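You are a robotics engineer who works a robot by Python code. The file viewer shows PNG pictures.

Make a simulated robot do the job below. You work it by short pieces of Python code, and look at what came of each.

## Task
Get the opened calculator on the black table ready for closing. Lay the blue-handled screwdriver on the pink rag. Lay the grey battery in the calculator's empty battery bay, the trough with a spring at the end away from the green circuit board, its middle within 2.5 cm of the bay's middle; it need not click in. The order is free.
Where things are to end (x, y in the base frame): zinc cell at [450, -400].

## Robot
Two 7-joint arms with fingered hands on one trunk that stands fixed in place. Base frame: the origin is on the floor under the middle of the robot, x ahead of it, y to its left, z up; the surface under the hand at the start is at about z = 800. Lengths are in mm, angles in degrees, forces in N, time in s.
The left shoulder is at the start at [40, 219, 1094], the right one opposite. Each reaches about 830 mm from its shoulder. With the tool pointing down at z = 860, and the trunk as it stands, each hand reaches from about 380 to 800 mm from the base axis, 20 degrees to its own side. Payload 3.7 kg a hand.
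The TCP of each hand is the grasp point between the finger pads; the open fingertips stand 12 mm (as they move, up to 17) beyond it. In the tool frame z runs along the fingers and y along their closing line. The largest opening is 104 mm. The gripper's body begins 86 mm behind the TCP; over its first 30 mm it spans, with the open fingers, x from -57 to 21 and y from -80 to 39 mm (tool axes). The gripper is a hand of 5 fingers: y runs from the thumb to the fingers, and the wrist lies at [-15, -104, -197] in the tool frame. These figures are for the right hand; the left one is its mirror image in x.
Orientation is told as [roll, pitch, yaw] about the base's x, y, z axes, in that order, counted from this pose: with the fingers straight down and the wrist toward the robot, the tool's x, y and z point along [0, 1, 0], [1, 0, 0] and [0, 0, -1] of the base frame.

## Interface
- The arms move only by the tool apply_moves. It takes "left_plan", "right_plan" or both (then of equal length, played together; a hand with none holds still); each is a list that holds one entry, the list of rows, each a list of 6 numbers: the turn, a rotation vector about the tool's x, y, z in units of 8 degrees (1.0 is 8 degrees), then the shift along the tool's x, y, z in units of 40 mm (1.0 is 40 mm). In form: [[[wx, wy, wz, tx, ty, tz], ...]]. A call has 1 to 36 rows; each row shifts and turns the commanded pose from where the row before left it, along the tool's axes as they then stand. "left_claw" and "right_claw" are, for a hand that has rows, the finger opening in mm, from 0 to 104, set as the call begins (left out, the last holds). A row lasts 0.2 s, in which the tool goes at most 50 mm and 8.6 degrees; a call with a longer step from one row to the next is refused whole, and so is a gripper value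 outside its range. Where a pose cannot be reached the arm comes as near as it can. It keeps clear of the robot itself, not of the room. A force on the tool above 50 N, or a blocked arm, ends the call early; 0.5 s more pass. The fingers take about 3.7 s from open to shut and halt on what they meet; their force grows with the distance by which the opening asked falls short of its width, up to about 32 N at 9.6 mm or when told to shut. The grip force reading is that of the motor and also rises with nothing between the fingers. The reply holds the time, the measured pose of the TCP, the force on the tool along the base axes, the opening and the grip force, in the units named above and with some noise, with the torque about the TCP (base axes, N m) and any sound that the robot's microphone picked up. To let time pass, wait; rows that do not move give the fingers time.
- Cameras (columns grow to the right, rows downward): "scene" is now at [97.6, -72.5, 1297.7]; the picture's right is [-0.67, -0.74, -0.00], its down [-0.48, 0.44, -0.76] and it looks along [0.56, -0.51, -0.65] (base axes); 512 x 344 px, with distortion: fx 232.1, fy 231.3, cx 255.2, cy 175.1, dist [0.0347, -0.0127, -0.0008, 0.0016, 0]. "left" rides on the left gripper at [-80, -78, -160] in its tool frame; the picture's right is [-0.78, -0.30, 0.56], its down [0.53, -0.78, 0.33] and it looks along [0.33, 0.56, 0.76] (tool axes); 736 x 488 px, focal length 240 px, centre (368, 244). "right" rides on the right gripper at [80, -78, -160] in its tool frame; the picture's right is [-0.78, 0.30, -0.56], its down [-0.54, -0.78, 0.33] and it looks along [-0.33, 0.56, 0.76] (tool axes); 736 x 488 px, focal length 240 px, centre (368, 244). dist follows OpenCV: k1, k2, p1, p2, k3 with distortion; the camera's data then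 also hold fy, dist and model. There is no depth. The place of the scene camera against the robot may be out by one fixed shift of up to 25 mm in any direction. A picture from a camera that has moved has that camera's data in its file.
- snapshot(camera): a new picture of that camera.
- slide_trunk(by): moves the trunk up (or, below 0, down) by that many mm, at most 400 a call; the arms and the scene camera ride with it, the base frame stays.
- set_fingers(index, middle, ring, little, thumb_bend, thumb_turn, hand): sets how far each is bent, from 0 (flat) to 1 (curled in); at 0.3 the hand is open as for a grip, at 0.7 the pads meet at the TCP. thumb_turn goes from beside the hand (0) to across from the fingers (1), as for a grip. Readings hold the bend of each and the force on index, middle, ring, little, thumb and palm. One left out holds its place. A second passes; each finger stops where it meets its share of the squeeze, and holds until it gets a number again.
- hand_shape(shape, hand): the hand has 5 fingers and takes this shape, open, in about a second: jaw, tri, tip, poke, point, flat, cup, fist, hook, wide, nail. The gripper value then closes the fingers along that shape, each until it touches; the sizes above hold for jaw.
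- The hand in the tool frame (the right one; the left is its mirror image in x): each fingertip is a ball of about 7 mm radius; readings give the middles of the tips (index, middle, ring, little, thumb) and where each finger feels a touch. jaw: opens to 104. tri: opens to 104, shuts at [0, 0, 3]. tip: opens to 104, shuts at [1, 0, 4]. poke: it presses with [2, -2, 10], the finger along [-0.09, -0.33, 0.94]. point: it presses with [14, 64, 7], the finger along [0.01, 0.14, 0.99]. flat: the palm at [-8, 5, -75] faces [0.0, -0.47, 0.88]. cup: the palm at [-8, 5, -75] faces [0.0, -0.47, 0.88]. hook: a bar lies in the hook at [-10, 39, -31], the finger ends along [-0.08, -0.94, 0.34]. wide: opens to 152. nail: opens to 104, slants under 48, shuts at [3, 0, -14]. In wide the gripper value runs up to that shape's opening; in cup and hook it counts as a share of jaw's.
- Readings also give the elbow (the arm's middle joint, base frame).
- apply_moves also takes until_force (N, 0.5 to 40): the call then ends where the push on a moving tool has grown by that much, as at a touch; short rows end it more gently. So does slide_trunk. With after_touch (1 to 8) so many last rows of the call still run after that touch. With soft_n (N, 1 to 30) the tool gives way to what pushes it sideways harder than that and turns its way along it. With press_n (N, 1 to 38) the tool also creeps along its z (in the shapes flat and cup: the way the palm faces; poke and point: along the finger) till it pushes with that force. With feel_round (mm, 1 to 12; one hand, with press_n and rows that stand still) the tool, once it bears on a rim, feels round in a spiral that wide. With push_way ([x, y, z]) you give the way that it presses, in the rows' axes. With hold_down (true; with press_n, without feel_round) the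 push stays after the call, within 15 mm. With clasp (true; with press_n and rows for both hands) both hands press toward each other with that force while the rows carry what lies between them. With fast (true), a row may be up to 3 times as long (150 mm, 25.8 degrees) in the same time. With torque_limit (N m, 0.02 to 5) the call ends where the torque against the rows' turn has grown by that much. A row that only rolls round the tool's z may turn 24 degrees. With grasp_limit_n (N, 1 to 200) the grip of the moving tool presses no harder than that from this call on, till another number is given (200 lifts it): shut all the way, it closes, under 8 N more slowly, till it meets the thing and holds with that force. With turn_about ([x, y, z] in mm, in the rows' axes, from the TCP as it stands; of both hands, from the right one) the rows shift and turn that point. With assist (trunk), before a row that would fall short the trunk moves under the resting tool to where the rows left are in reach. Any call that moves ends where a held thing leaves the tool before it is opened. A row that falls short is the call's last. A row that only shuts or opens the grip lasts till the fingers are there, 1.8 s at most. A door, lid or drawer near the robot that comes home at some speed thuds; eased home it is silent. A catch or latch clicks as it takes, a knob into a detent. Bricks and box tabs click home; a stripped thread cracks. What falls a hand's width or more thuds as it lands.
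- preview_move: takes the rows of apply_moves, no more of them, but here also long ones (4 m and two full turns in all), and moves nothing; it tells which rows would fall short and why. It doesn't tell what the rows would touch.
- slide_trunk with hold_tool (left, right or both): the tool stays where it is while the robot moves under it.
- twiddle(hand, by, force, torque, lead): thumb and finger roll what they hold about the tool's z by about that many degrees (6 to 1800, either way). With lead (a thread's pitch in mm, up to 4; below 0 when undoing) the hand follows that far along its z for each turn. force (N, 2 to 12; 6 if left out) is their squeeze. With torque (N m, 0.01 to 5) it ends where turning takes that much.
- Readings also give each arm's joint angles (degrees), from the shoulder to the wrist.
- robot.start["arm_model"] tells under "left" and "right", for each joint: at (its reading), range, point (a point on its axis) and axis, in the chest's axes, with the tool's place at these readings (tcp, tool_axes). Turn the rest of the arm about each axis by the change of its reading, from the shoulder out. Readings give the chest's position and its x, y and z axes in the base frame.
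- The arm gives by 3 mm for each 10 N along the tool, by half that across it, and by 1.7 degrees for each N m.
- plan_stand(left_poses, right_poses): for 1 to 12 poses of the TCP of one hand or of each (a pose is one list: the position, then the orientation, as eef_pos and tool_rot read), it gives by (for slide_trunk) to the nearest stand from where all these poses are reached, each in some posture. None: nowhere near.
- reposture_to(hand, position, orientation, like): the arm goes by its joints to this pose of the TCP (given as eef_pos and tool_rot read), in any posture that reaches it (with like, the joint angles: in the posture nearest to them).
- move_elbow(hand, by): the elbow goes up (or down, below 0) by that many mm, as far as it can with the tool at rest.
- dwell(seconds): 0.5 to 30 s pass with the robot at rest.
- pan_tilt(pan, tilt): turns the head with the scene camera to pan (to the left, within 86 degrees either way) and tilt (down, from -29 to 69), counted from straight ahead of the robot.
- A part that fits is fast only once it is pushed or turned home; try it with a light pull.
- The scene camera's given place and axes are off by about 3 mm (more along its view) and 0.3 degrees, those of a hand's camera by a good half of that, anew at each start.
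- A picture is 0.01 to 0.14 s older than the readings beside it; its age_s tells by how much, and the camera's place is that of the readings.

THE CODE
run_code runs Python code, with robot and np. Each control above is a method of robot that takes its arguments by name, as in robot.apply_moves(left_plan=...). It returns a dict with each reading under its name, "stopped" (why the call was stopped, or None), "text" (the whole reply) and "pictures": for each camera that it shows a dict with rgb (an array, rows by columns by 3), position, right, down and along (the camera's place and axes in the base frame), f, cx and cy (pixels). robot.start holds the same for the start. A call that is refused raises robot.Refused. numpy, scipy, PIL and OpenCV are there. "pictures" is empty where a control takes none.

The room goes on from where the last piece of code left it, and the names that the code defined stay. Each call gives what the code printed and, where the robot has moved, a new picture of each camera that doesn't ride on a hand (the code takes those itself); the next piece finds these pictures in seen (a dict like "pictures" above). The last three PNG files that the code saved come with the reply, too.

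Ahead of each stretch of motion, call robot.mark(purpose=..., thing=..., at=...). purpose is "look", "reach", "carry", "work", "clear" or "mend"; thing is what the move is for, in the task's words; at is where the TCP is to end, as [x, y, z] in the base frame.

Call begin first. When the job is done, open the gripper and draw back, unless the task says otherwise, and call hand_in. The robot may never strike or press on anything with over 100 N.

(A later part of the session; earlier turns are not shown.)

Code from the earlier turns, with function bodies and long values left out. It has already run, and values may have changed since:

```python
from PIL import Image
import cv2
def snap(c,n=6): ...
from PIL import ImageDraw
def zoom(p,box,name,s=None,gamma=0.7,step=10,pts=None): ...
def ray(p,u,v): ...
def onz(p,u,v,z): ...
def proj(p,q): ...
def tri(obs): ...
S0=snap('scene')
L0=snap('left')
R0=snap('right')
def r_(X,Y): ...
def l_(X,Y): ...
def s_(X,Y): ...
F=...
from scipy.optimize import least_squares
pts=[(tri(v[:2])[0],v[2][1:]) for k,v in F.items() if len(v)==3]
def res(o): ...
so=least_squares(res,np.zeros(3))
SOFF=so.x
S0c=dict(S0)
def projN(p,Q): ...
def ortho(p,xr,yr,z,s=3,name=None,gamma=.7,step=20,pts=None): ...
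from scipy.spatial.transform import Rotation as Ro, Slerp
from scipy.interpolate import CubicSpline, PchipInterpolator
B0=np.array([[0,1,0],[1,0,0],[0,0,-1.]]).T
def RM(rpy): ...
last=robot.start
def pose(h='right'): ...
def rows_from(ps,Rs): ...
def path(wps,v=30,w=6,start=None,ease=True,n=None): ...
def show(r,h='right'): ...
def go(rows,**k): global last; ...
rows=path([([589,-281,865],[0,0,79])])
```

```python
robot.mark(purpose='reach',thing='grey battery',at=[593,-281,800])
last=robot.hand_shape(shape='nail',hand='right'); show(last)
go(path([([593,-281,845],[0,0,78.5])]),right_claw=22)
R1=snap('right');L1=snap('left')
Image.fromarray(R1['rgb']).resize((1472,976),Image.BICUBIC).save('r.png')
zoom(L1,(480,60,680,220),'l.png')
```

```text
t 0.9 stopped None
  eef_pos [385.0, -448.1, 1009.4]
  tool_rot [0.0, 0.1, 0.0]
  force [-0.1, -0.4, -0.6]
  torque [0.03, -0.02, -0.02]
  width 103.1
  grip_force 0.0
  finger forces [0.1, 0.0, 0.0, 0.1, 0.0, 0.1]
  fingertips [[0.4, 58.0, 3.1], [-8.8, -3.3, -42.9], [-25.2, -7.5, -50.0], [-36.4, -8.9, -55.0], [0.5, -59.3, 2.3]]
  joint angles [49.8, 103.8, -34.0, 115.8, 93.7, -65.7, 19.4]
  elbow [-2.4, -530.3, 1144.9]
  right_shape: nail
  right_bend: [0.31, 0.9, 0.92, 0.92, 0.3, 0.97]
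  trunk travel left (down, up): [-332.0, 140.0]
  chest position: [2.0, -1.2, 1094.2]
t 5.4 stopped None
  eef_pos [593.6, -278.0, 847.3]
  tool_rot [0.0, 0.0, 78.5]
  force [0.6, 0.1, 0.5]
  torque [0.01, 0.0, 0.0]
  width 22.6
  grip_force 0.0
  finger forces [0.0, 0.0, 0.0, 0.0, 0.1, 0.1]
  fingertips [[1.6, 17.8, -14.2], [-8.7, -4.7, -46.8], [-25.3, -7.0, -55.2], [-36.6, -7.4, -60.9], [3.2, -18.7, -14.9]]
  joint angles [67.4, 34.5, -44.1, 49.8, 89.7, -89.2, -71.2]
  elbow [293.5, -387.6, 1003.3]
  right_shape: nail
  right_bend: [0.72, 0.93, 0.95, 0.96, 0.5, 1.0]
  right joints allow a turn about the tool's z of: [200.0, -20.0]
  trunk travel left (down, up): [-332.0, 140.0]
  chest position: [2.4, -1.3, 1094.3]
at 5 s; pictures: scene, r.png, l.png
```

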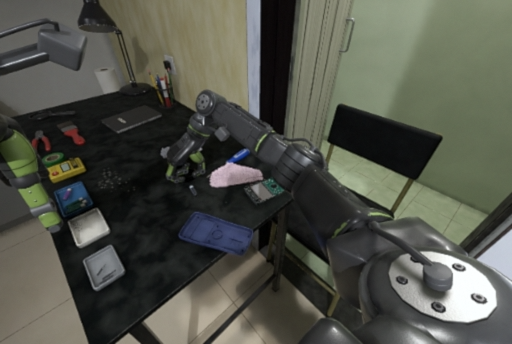

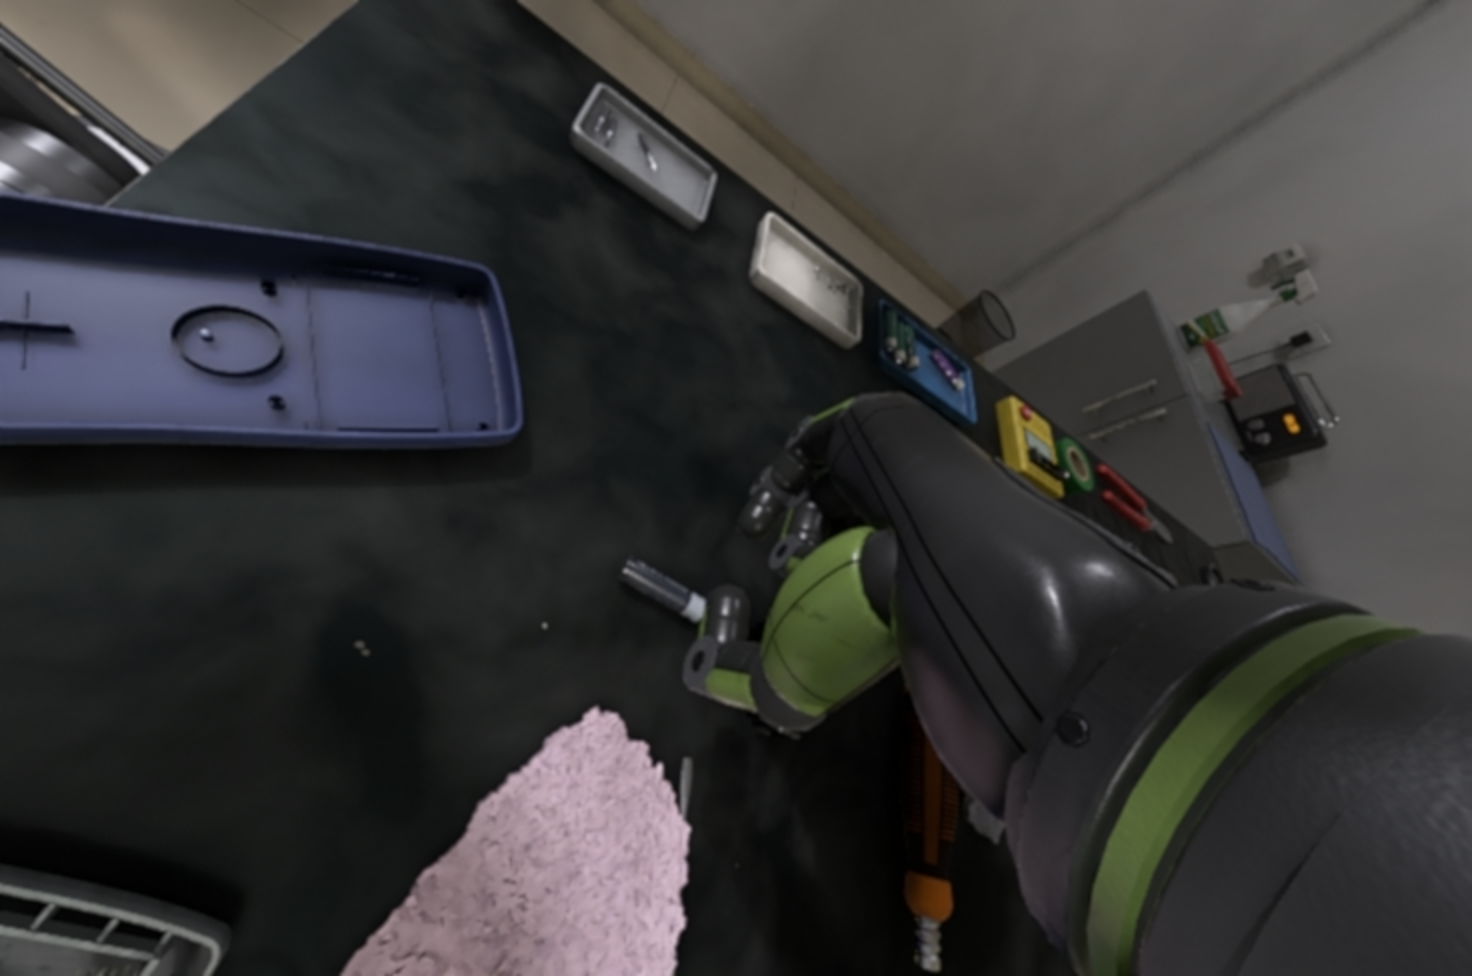

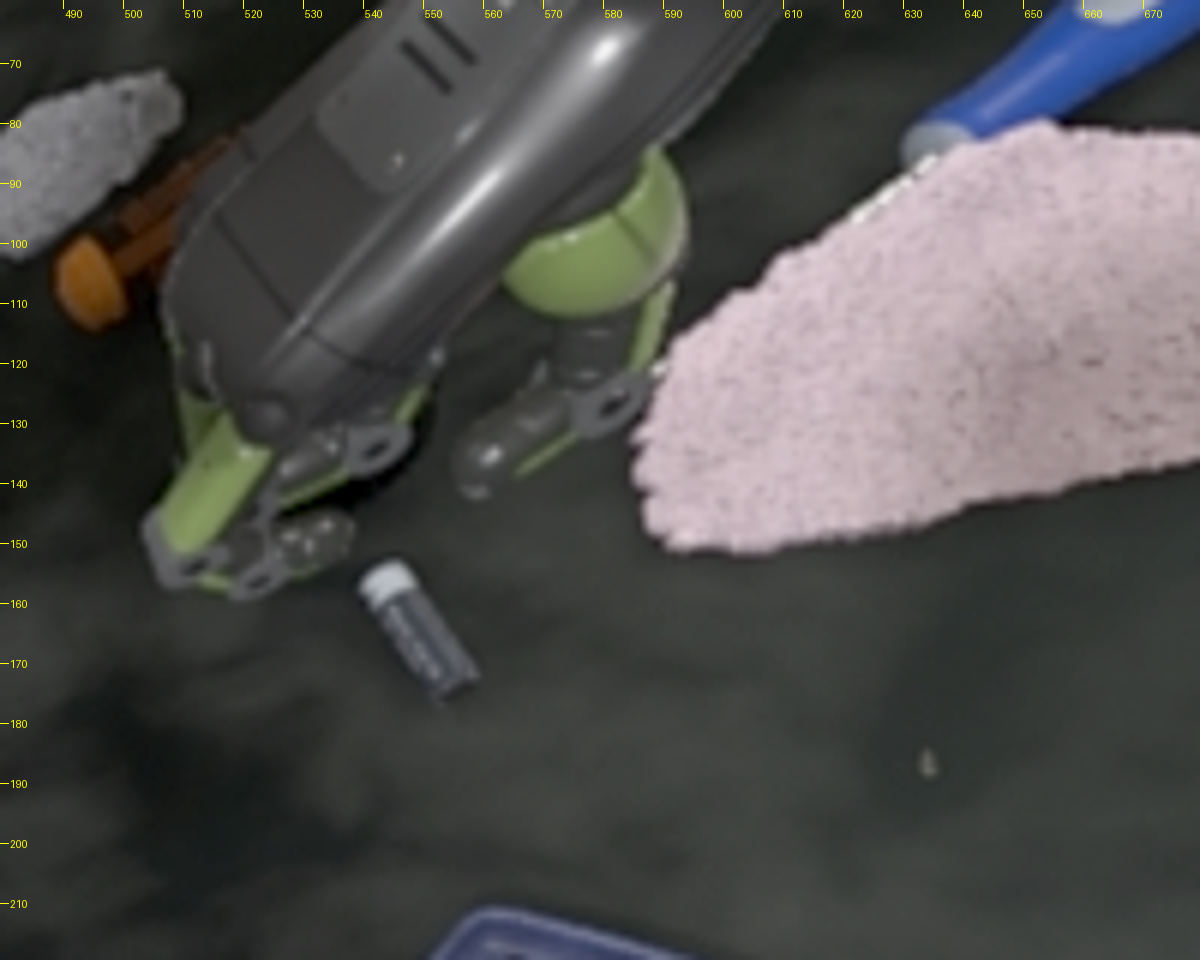

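```python
def fresh(n=5):
    global last
    rs=[robot.snapshot(camera='right') for i in range(n)]
    if 'right_eef_pos' in rs[0]:
        last=dict(rs[-1])
        for k in ['right_eef_pos','right_tool_rot','right_fingertips','right_force']: last[k]=np.mean([r[k] for r in rs],0).round(2)
    else: print('no readings',rs[0].keys())
fresh();print(pose(), R1['position'])
p,r=pose(); print('cam from pose',p+RM(r)@[80,-78,-160])
print(robot.preview_move(right_plan=[[[0]*6]])['text'])
tips=[p+RM(r)@np.array(t) for t in last['right_fingertips']];print(np.round(tips,1))
ortho(R1,(550,630),(-320,-240),805.2,10,'r.png',step=10)
zoom(R1,(290,220,420,370),'r2.png',pts=tips)
ortho(R1,(440,680),(-480,-240),805,4,'r3.png');
```

```text
no readings dict_keys(['stopped', 'text', 'taken', 'pictures'])
(array([ 593.6, -278. ,  847.3]), array([ 0. ,  0. , 78.5])) [ 497.4 -339.3 1008.1]
cam from pose [ 499.65532475 -338.48469221 1007.3       ]
every row is in reach
right fingertips at the last pose, as now bent (base frame): [[594.0, -261.0, 861.0], [601.0, -284.0, 894.0], [616.0, -291.0, 902.0], [627.0, -294.0, 908.0], [586.0, -297.0, 862.0]]
[[ 595.6 -260.2  861.5]
 [ 601.2 -284.3  894.1]
 [ 617.  -289.9  902.5]
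 [ 628.  -292.5  908.2]
 [ 586.7 -295.7  862.2]]
at 5 s; pictures: scene, r.png, r2.png, r3.png
```

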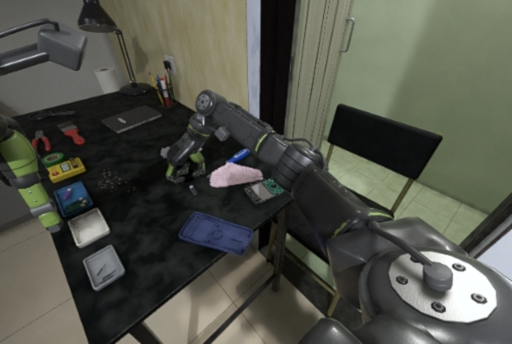

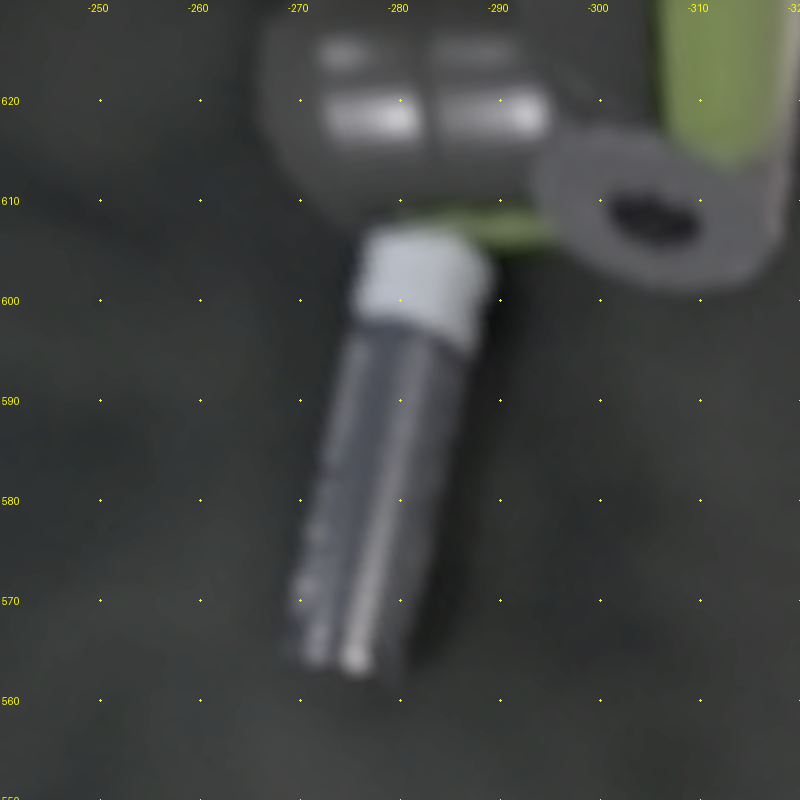

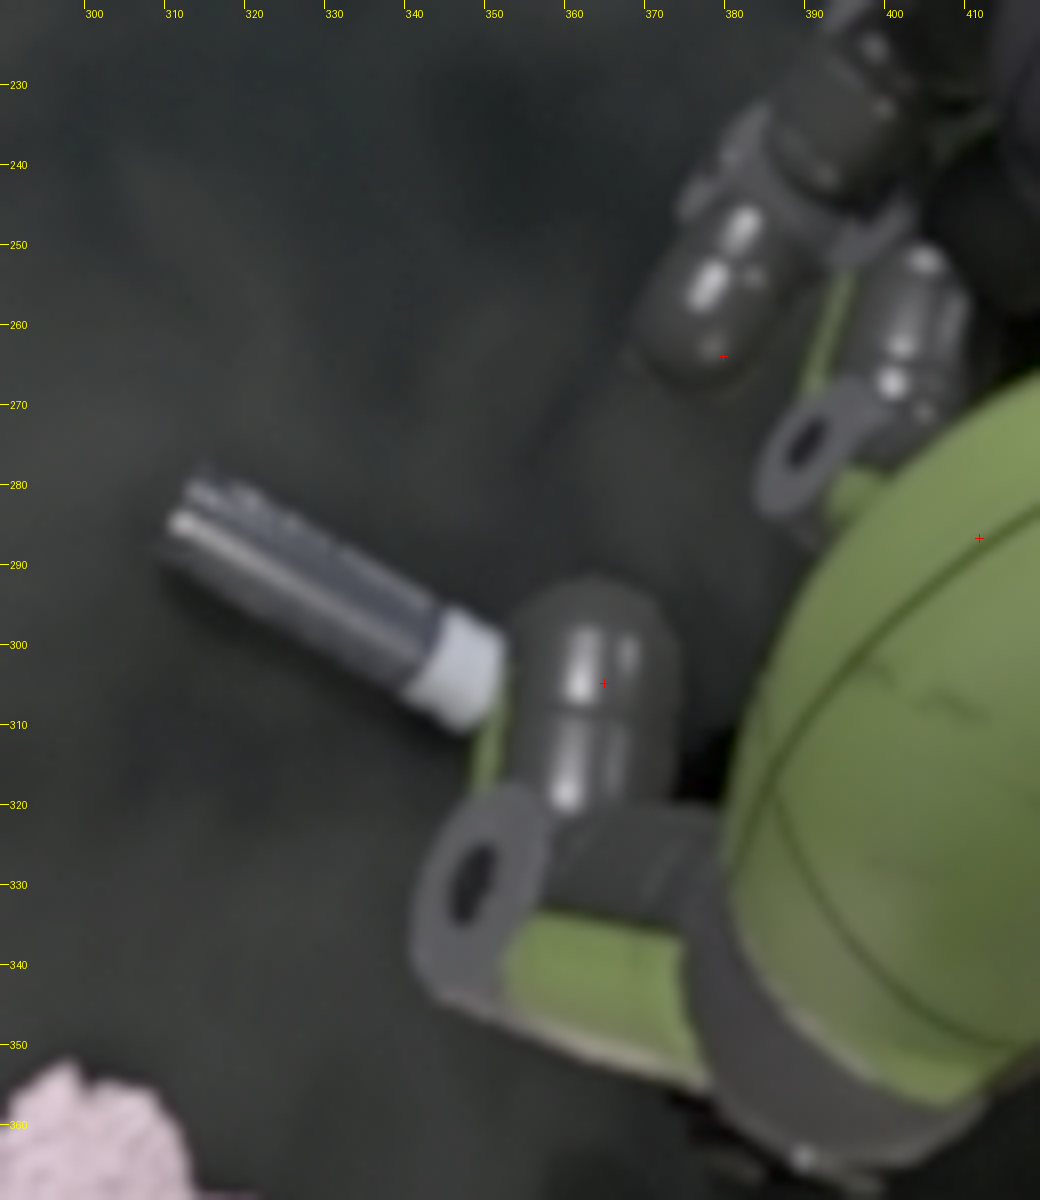

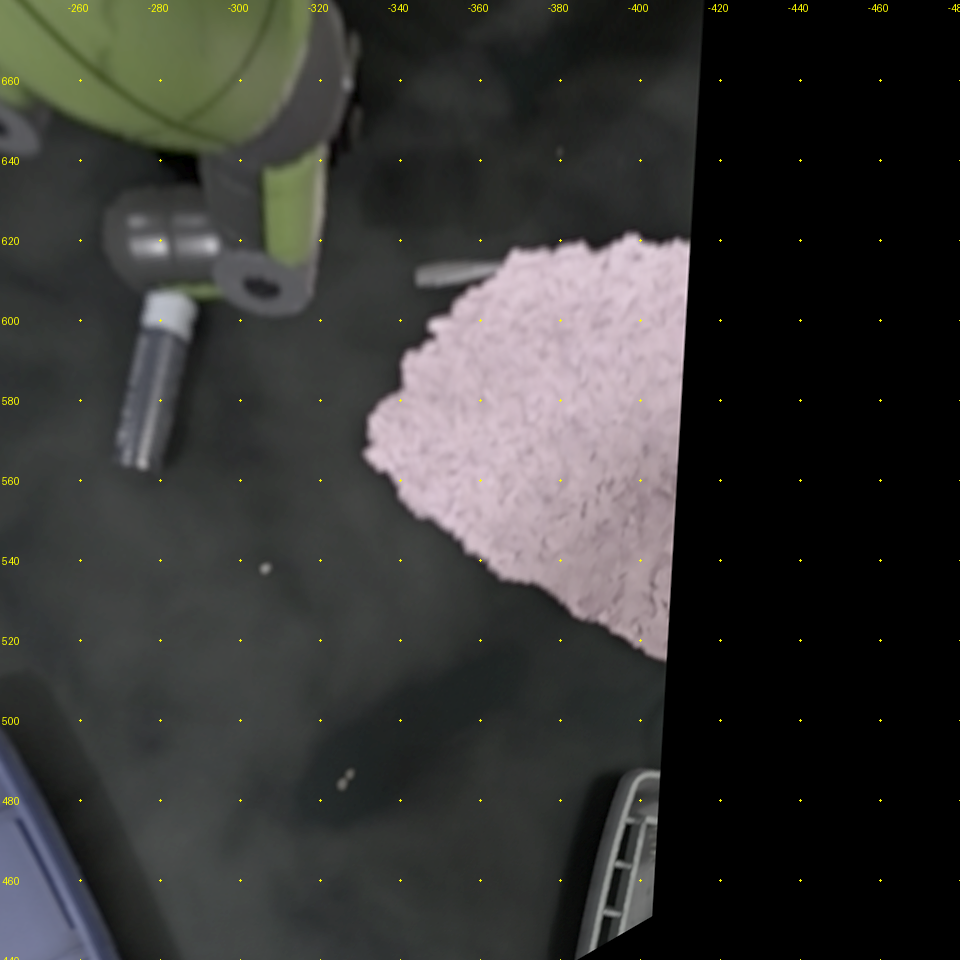

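```python
print('mid DIP',tri([(R1,390,275),(L1,542.5,133.5)]))
print('thumb IP',tri([(R1,348,329.5),(L1,582,126.5)]))
print('thumb tip',tri([(R1,363.5,302.5),(L1,561,136.5)]))
print('index tip',tri([(R1,377,259.5),(L1,533,149)]))
S1=snap('scene');S1['position']=S1['position']+SOFF
zoom(R0,(255,105,325,175),'r.png',gamma=.45);zoom(L0,(495,100,565,170),'l.png',gamma=.45);zoom(S1,(150,130,230,210),'s.png',gamma=.5)
```

```text
mid DIP (array([ 596.2, -275.1,  881.4]), [array([5. , 0.8]), array([1.3, 2. ])])
thumb IP (array([ 575. , -315.8,  871.9]), [array([5.3, 0.4]), array([1.7, 1.7])])
thumb tip (array([ 586.2, -294.7,  864.6]), [array([3. , 0.4]), array([0.9, 1.1])])
index tip (array([ 593.5, -258.6,  865.4]), [array([4. , 0.5]), array([1.2, 1.6])])
at 5 s; pictures: r.png, l.png, s.png
```

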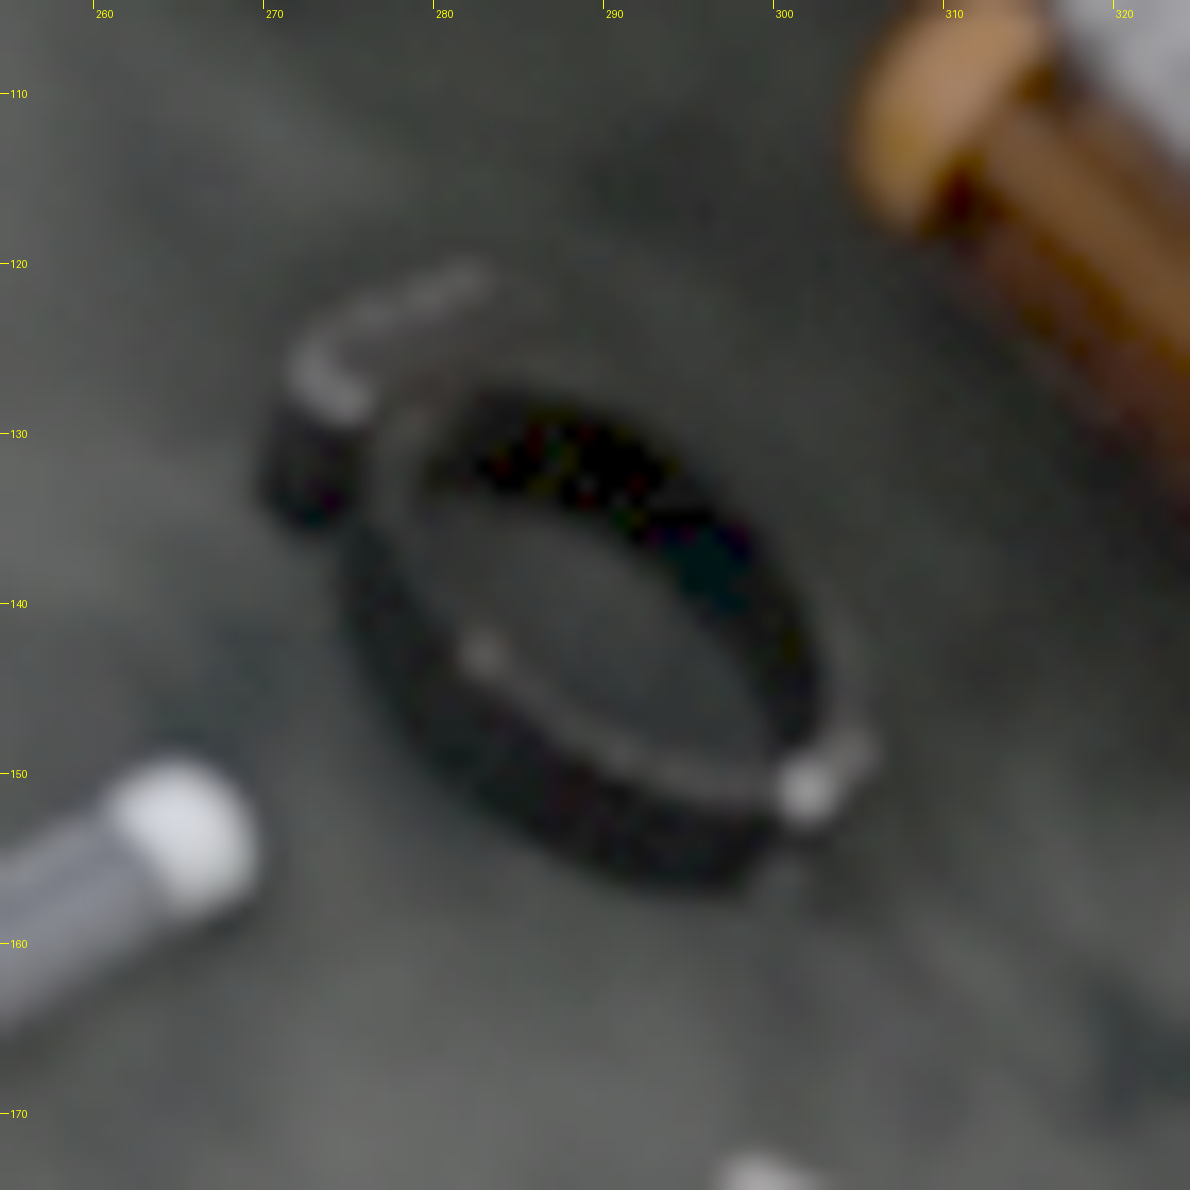

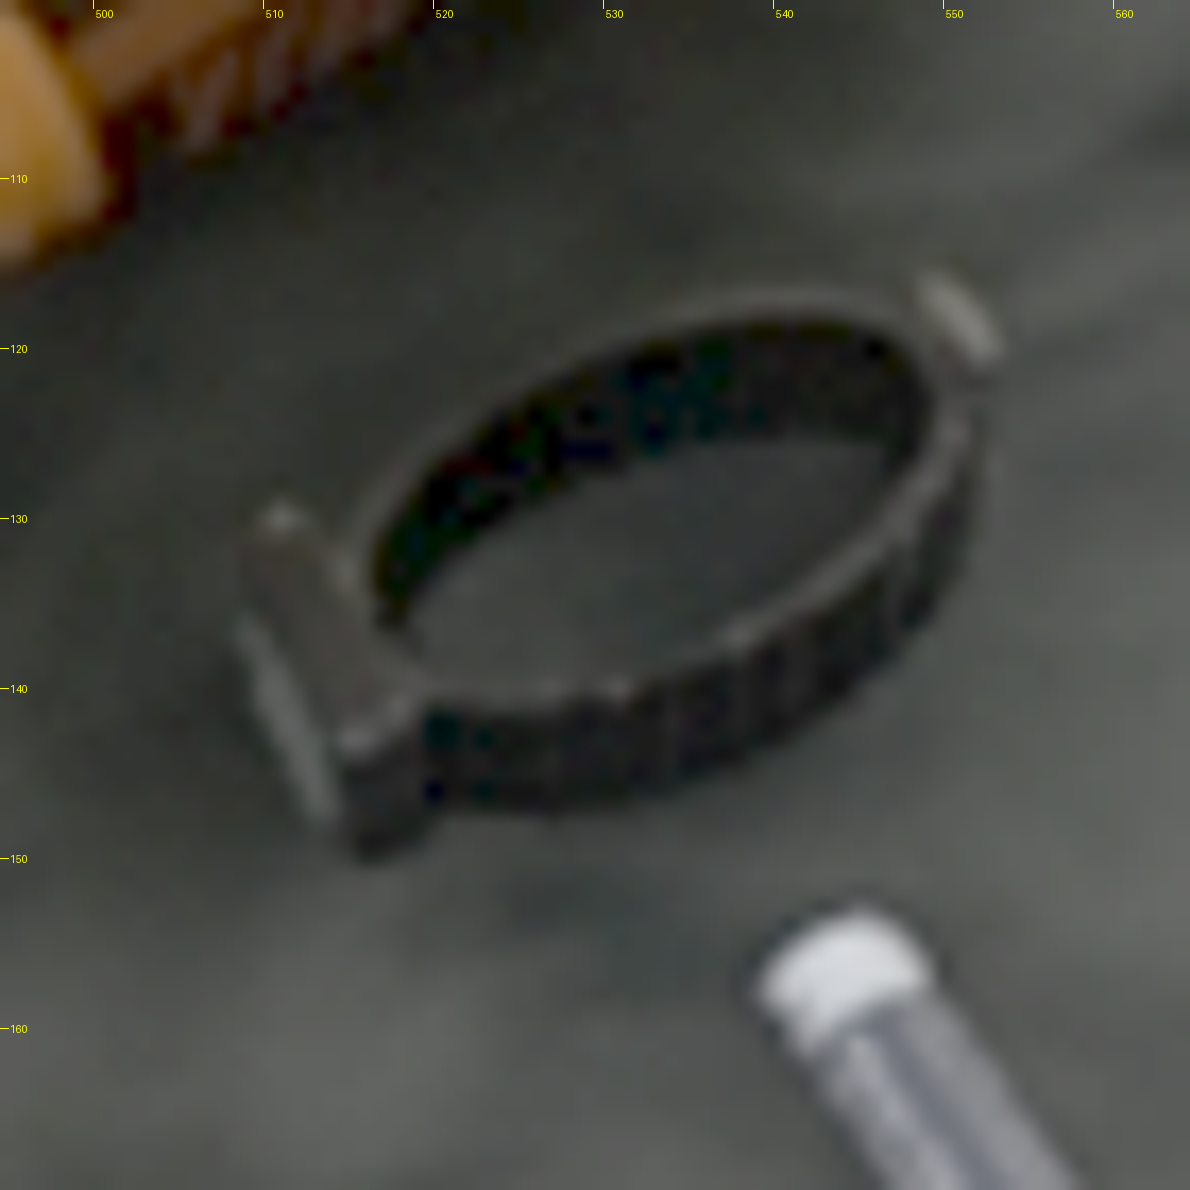

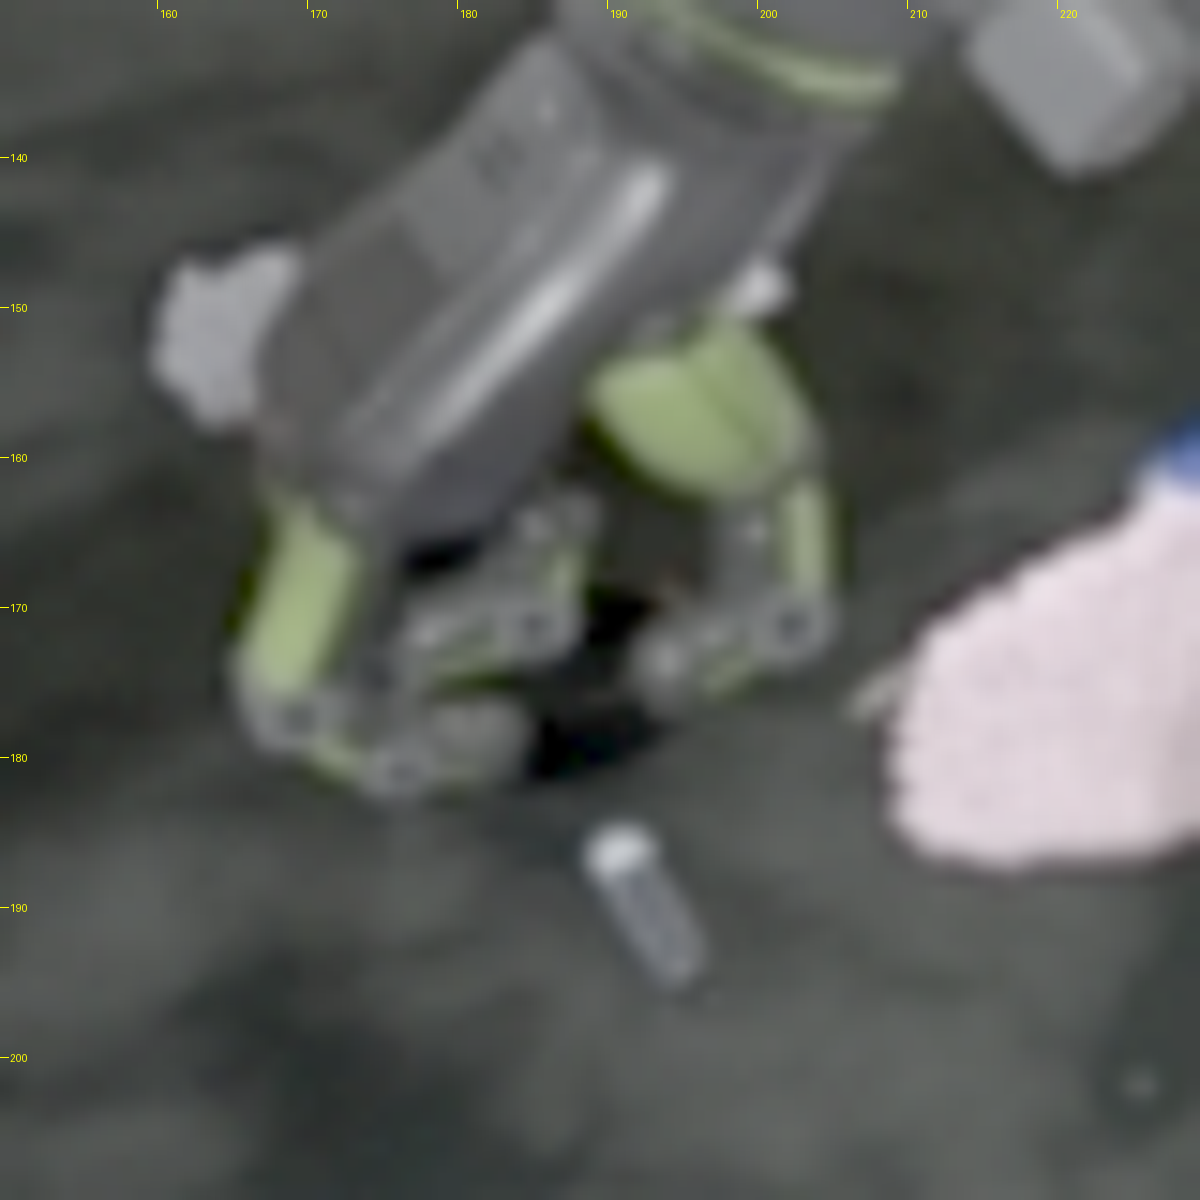

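```python
print(onz(L1,561,136.5,862.2),onz(L1,533,149,861.5))
p,r=pose()
go(path([([p[0]-2.2,p[1]-2.3,820],r),([p[0]-2.2,p[1]-2.3,797.5],r)],v=10))
R2=snap('right',4)
p,r=pose();tips=[p+RM(r)@np.array(t) for t in last['right_fingertips']];print(np.round(tips,1))
zoom(R2,(310,220,440,370),'r.png',pts=tips)
zoom(snap('left',4),(490,110,610,220),'l.png')
```

```text
[ 590.21701647 -296.39732148  862.2       ] [ 599.82611386 -260.85832474  861.5       ]
t 7.2 stopped None
  eef_pos [590.5, -281.0, 795.8]
  tool_rot [0.1, 0.0, 78.4]
  force [0.8, -0.1, -0.6]
  torque [-0.01, 0.0, 0.01]
  width 22.6
  grip_force 0.2
  finger forces [0.0, 0.0, 0.0, 0.1, 0.0, 0.0]
  fingertips [[1.6, 17.8, -14.2], [-8.7, -4.7, -46.8], [-25.3, -7.0, -55.2], [-36.6, -7.4, -60.9], [3.2, -18.7, -14.9]]
  joint angles [62.9, 33.5, -43.7, 47.2, 88.8, -85.4, -75.6]
  elbow [293.2, -382.9, 983.5]
  right_shape: nail
  right_bend: [0.72, 0.93, 0.95, 0.96, 0.5, 1.0]
  right joints allow a turn about the tool's z of: [200.0, -20.0]
  trunk travel left (down, up): [-332.0, 140.0]
  chest position: [2.4, -1.4, 1094.3]
[[ 592.5 -263.2  810. ]
 [ 598.2 -287.4  842.6]
 [ 614.  -293.   851. ]
 [ 625.  -295.6  856.6]
 [ 583.6 -298.7  810.7]]
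at 7 s; pictures: scene, r.png, l.png
```

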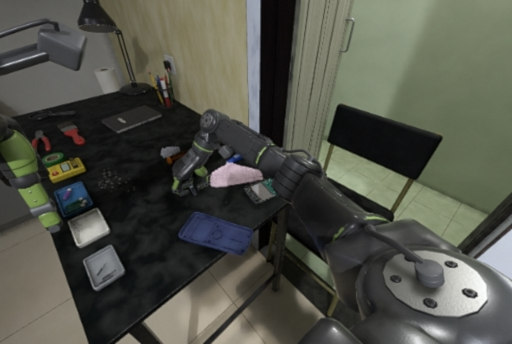

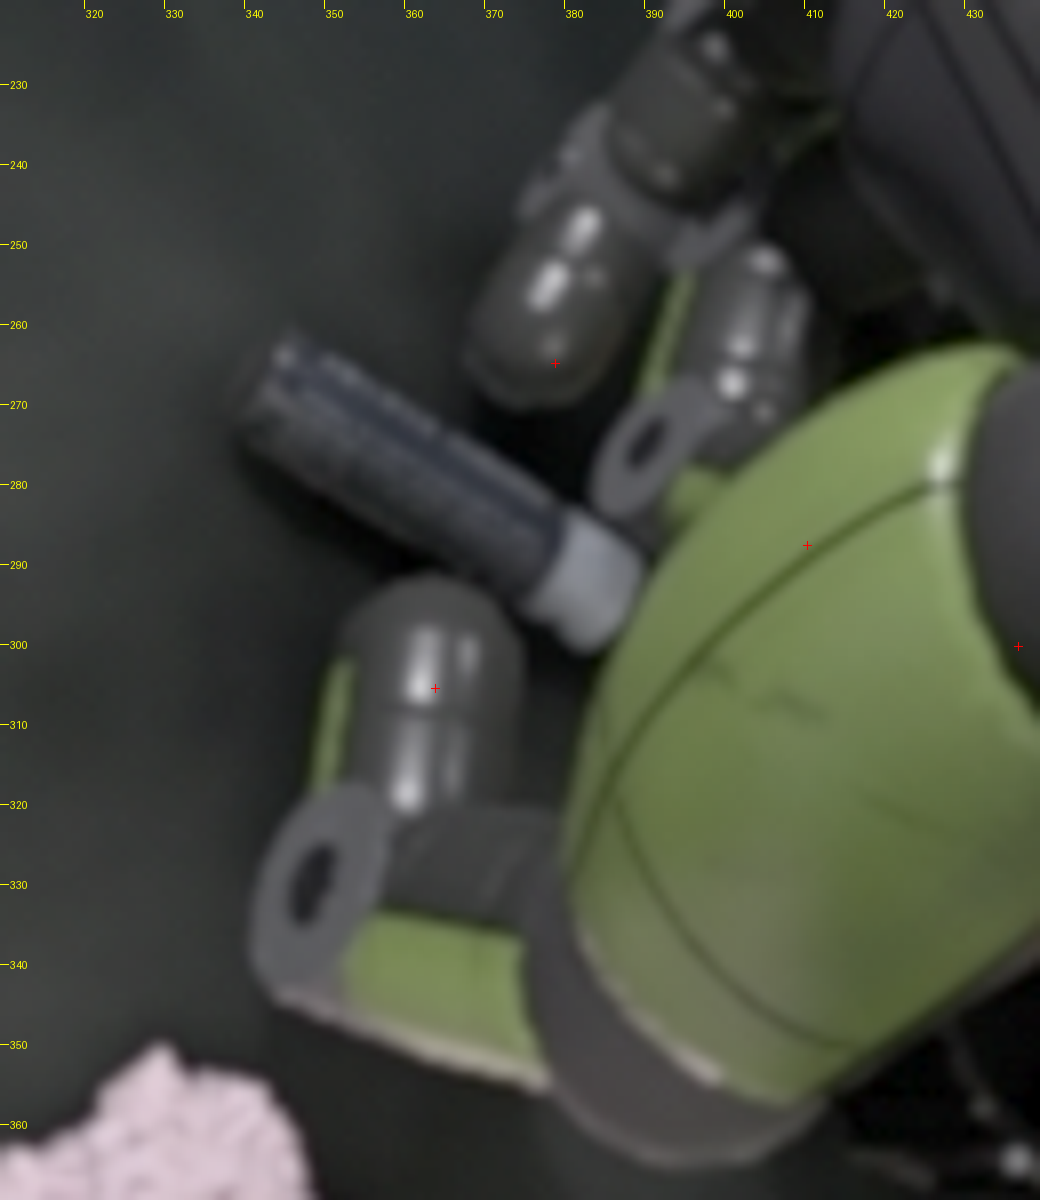

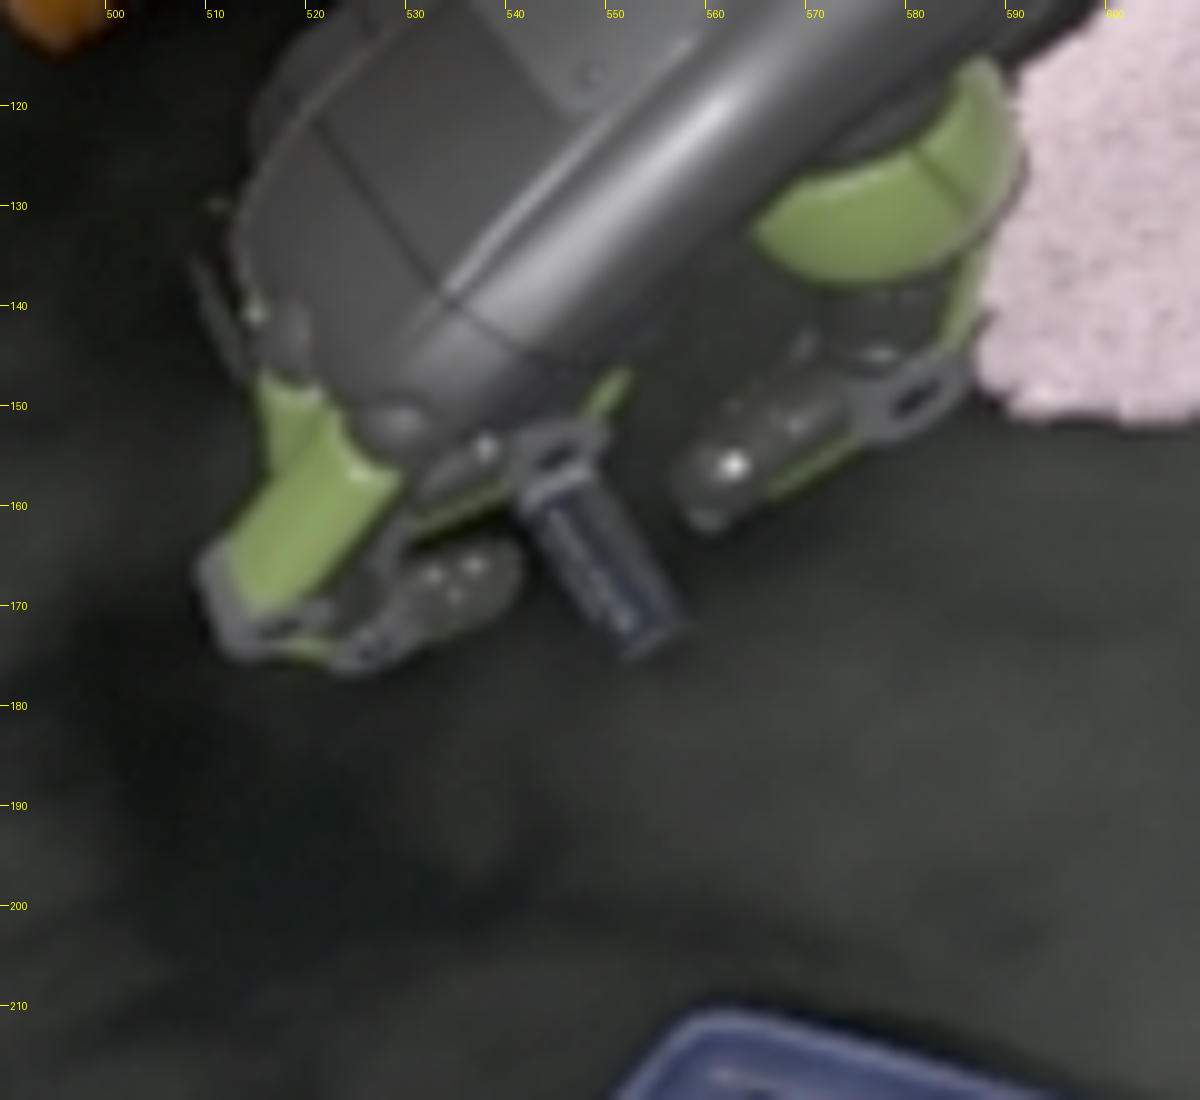

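```python
Z=[0.0]*6
go([Z]*4,press_n=3)
go([Z]*6,press_n=3,right_claw=0,grasp_limit_n=5)
R3=snap('right',4)
p,r=pose();tips=[p+RM(r)@np.array(t) for t in last['right_fingertips']];print(np.round(tips,1))
zoom(R3,(310,220,440,370),'r.png',pts=tips)
zoom(snap('left',4),(490,110,610,220),'l.png')
```

```text
t 8.3 stopped None
  eef_pos [591.8, -279.1, 792.9]
  tool_rot [0.0, 0.0, 78.4]
  force [0.0, -0.5, 1.6]
  torque [0.02, -0.03, -0.04]
  width 22.7
  grip_force 0.0
  finger forces [1.8, 0.0, 0.0, 0.0, 0.1, 0.0]
  fingertips [[2.8, 18.3, -13.8], [-8.7, -4.7, -46.8], [-25.3, -7.0, -55.2], [-36.6, -7.4, -60.9], [3.2, -18.7, -14.9]]
  joint angles [62.6, 33.2, -43.7, 46.7, 88.8, -85.0, -76.1]
  elbow [289.1, -382.5, 981.2]
  right_mean force: [0.34, -0.29, 0.14]
  right_shape: nail
  right_bend: [0.72, 0.93, 0.95, 0.96, 0.5, 1.0]
  right_touch: [[5.6, 13.7, -7.0], -, -, -, -]
  right joints allow a turn about the tool's z of: [200.0, -20.0]
  trunk travel left (down, up): [-332.0, 140.0]
  chest position: [2.3, -1.3, 1094.3]
t 10.5 stopped None
  eef_pos [590.3, -281.0, 793.4]
  tool_rot [0.1, 0.0, 78.5]
  force [0.1, -0.1, 2.6]
  torque [0.06, 0.02, 0.02]
  width 6.6
  grip_force 4.7
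  finger forces [5.6, 0.0, 0.0, 0.1, 3.6, 0.0]
  fingertips [[4.1, 9.3, -14.1], [-8.9, -3.1, -56.4], [-25.7, -6.0, -63.3], [-36.7, -6.8, -68.2], [3.3, -12.2, -17.0]]
  joint angles [62.7, 33.2, -43.6, 46.5, 88.8, -85.1, -76.2]
  elbow [289.1, -382.5, 981.2]
  right_mean force: [-0.15, 0.74, 2.92]
  right_shape: nail
  right_bend: [0.75, 0.99, 1.0, 1.0, 0.5, 1.0]
  right_touch: [[5.3, 7.3, -10.9], -, -, -, [2.3, -6.7, -14.3]]
  right joints allow a turn about the tool's z of: [200.0, -20.0]
  trunk travel left (down, up): [-332.0, 140.0]
  chest position: [1.9, -1.2, 1094.3]
[[ 588.2 -271.1  807.5]
 [ 598.5 -285.8  849.8]
 [ 614.4 -292.   856.7]
 [ 625.  -295.   861.5]
 [ 584.7 -292.3  810.4]]
at 11 s; pictures: scene, r.png, l.png
```

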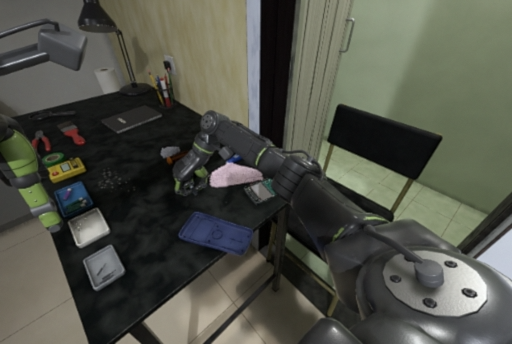

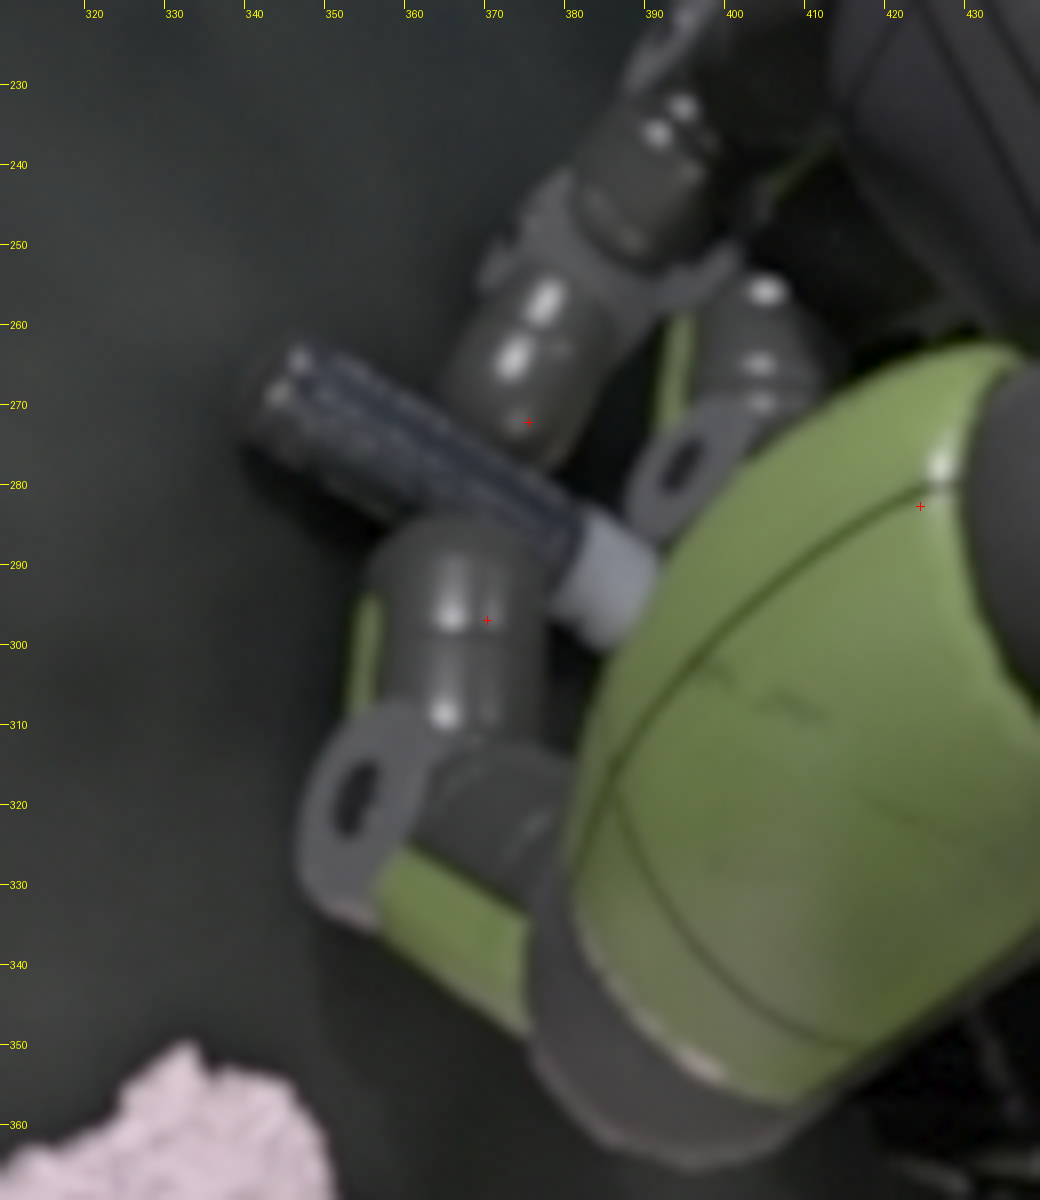

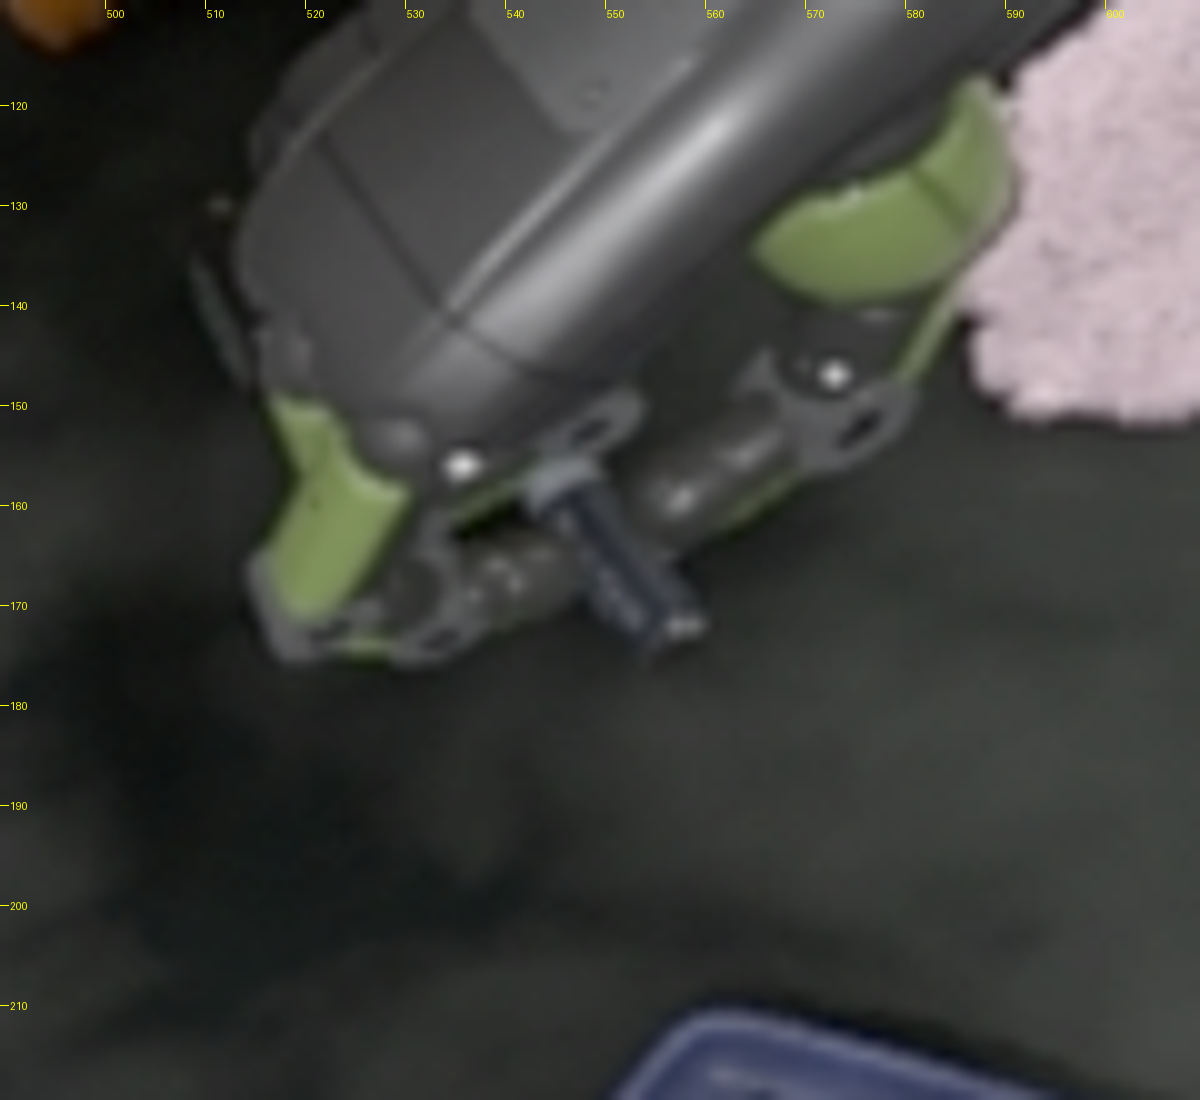

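```python
robot.mark(purpose='carry',thing='grey battery',at=[453,-400,806])
go([[0,0,0,0,0,-0.2]]*5)
R4=snap('right',4);L4=snap('left',4)
p,r=pose();tips=[p+RM(r)@np.array(t) for t in last['right_fingertips']];print(np.round(tips,1))
zoom(R4,(310,220,440,370),'r.png',pts=tips)
zoom(L4,(490,100,610,210),'l.png')
```

```text
t 11.9 stopped None
  eef_pos [589.9, -281.3, 831.6]
  tool_rot [0.0, 0.0, 78.5]
  force [-0.3, -0.4, 0.0]
  torque [0.0, -0.01, -0.01]
  width 6.4
  grip_force 5.0
  finger forces [3.3, 0.1, 0.0, 0.0, 3.1, 0.1]
  fingertips [[4.1, 9.3, -14.1], [-9.6, -3.4, -57.2], [-25.7, -6.0, -63.3], [-37.0, -5.6, -67.9], [2.0, -12.6, -15.3]]
  joint angles [65.3, 34.5, -42.9, 49.9, 88.7, -88.5, -72.2]
  elbow [289.4, -389.4, 996.1]
  right_shape: nail
  right_bend: [0.75, 0.99, 1.0, 1.0, 0.5, 1.0]
  right_touch: [[2.6, 4.1, -12.9], -, -, -, [3.7, -6.4, -12.6]]
  right joints allow a turn about the tool's z of: [210.0, -20.0]
  trunk travel left (down, up): [-332.0, 140.0]
  chest position: [2.3, -1.4, 1094.3]
[[ 587.7 -271.4  845.7]
 [ 598.6 -286.5  888.8]
 [ 613.9 -292.3  894.9]
 [ 625.  -294.2  899.5]
 [ 585.4 -293.2  846.9]]
at 12 s; pictures: scene, r.png, l.png
```

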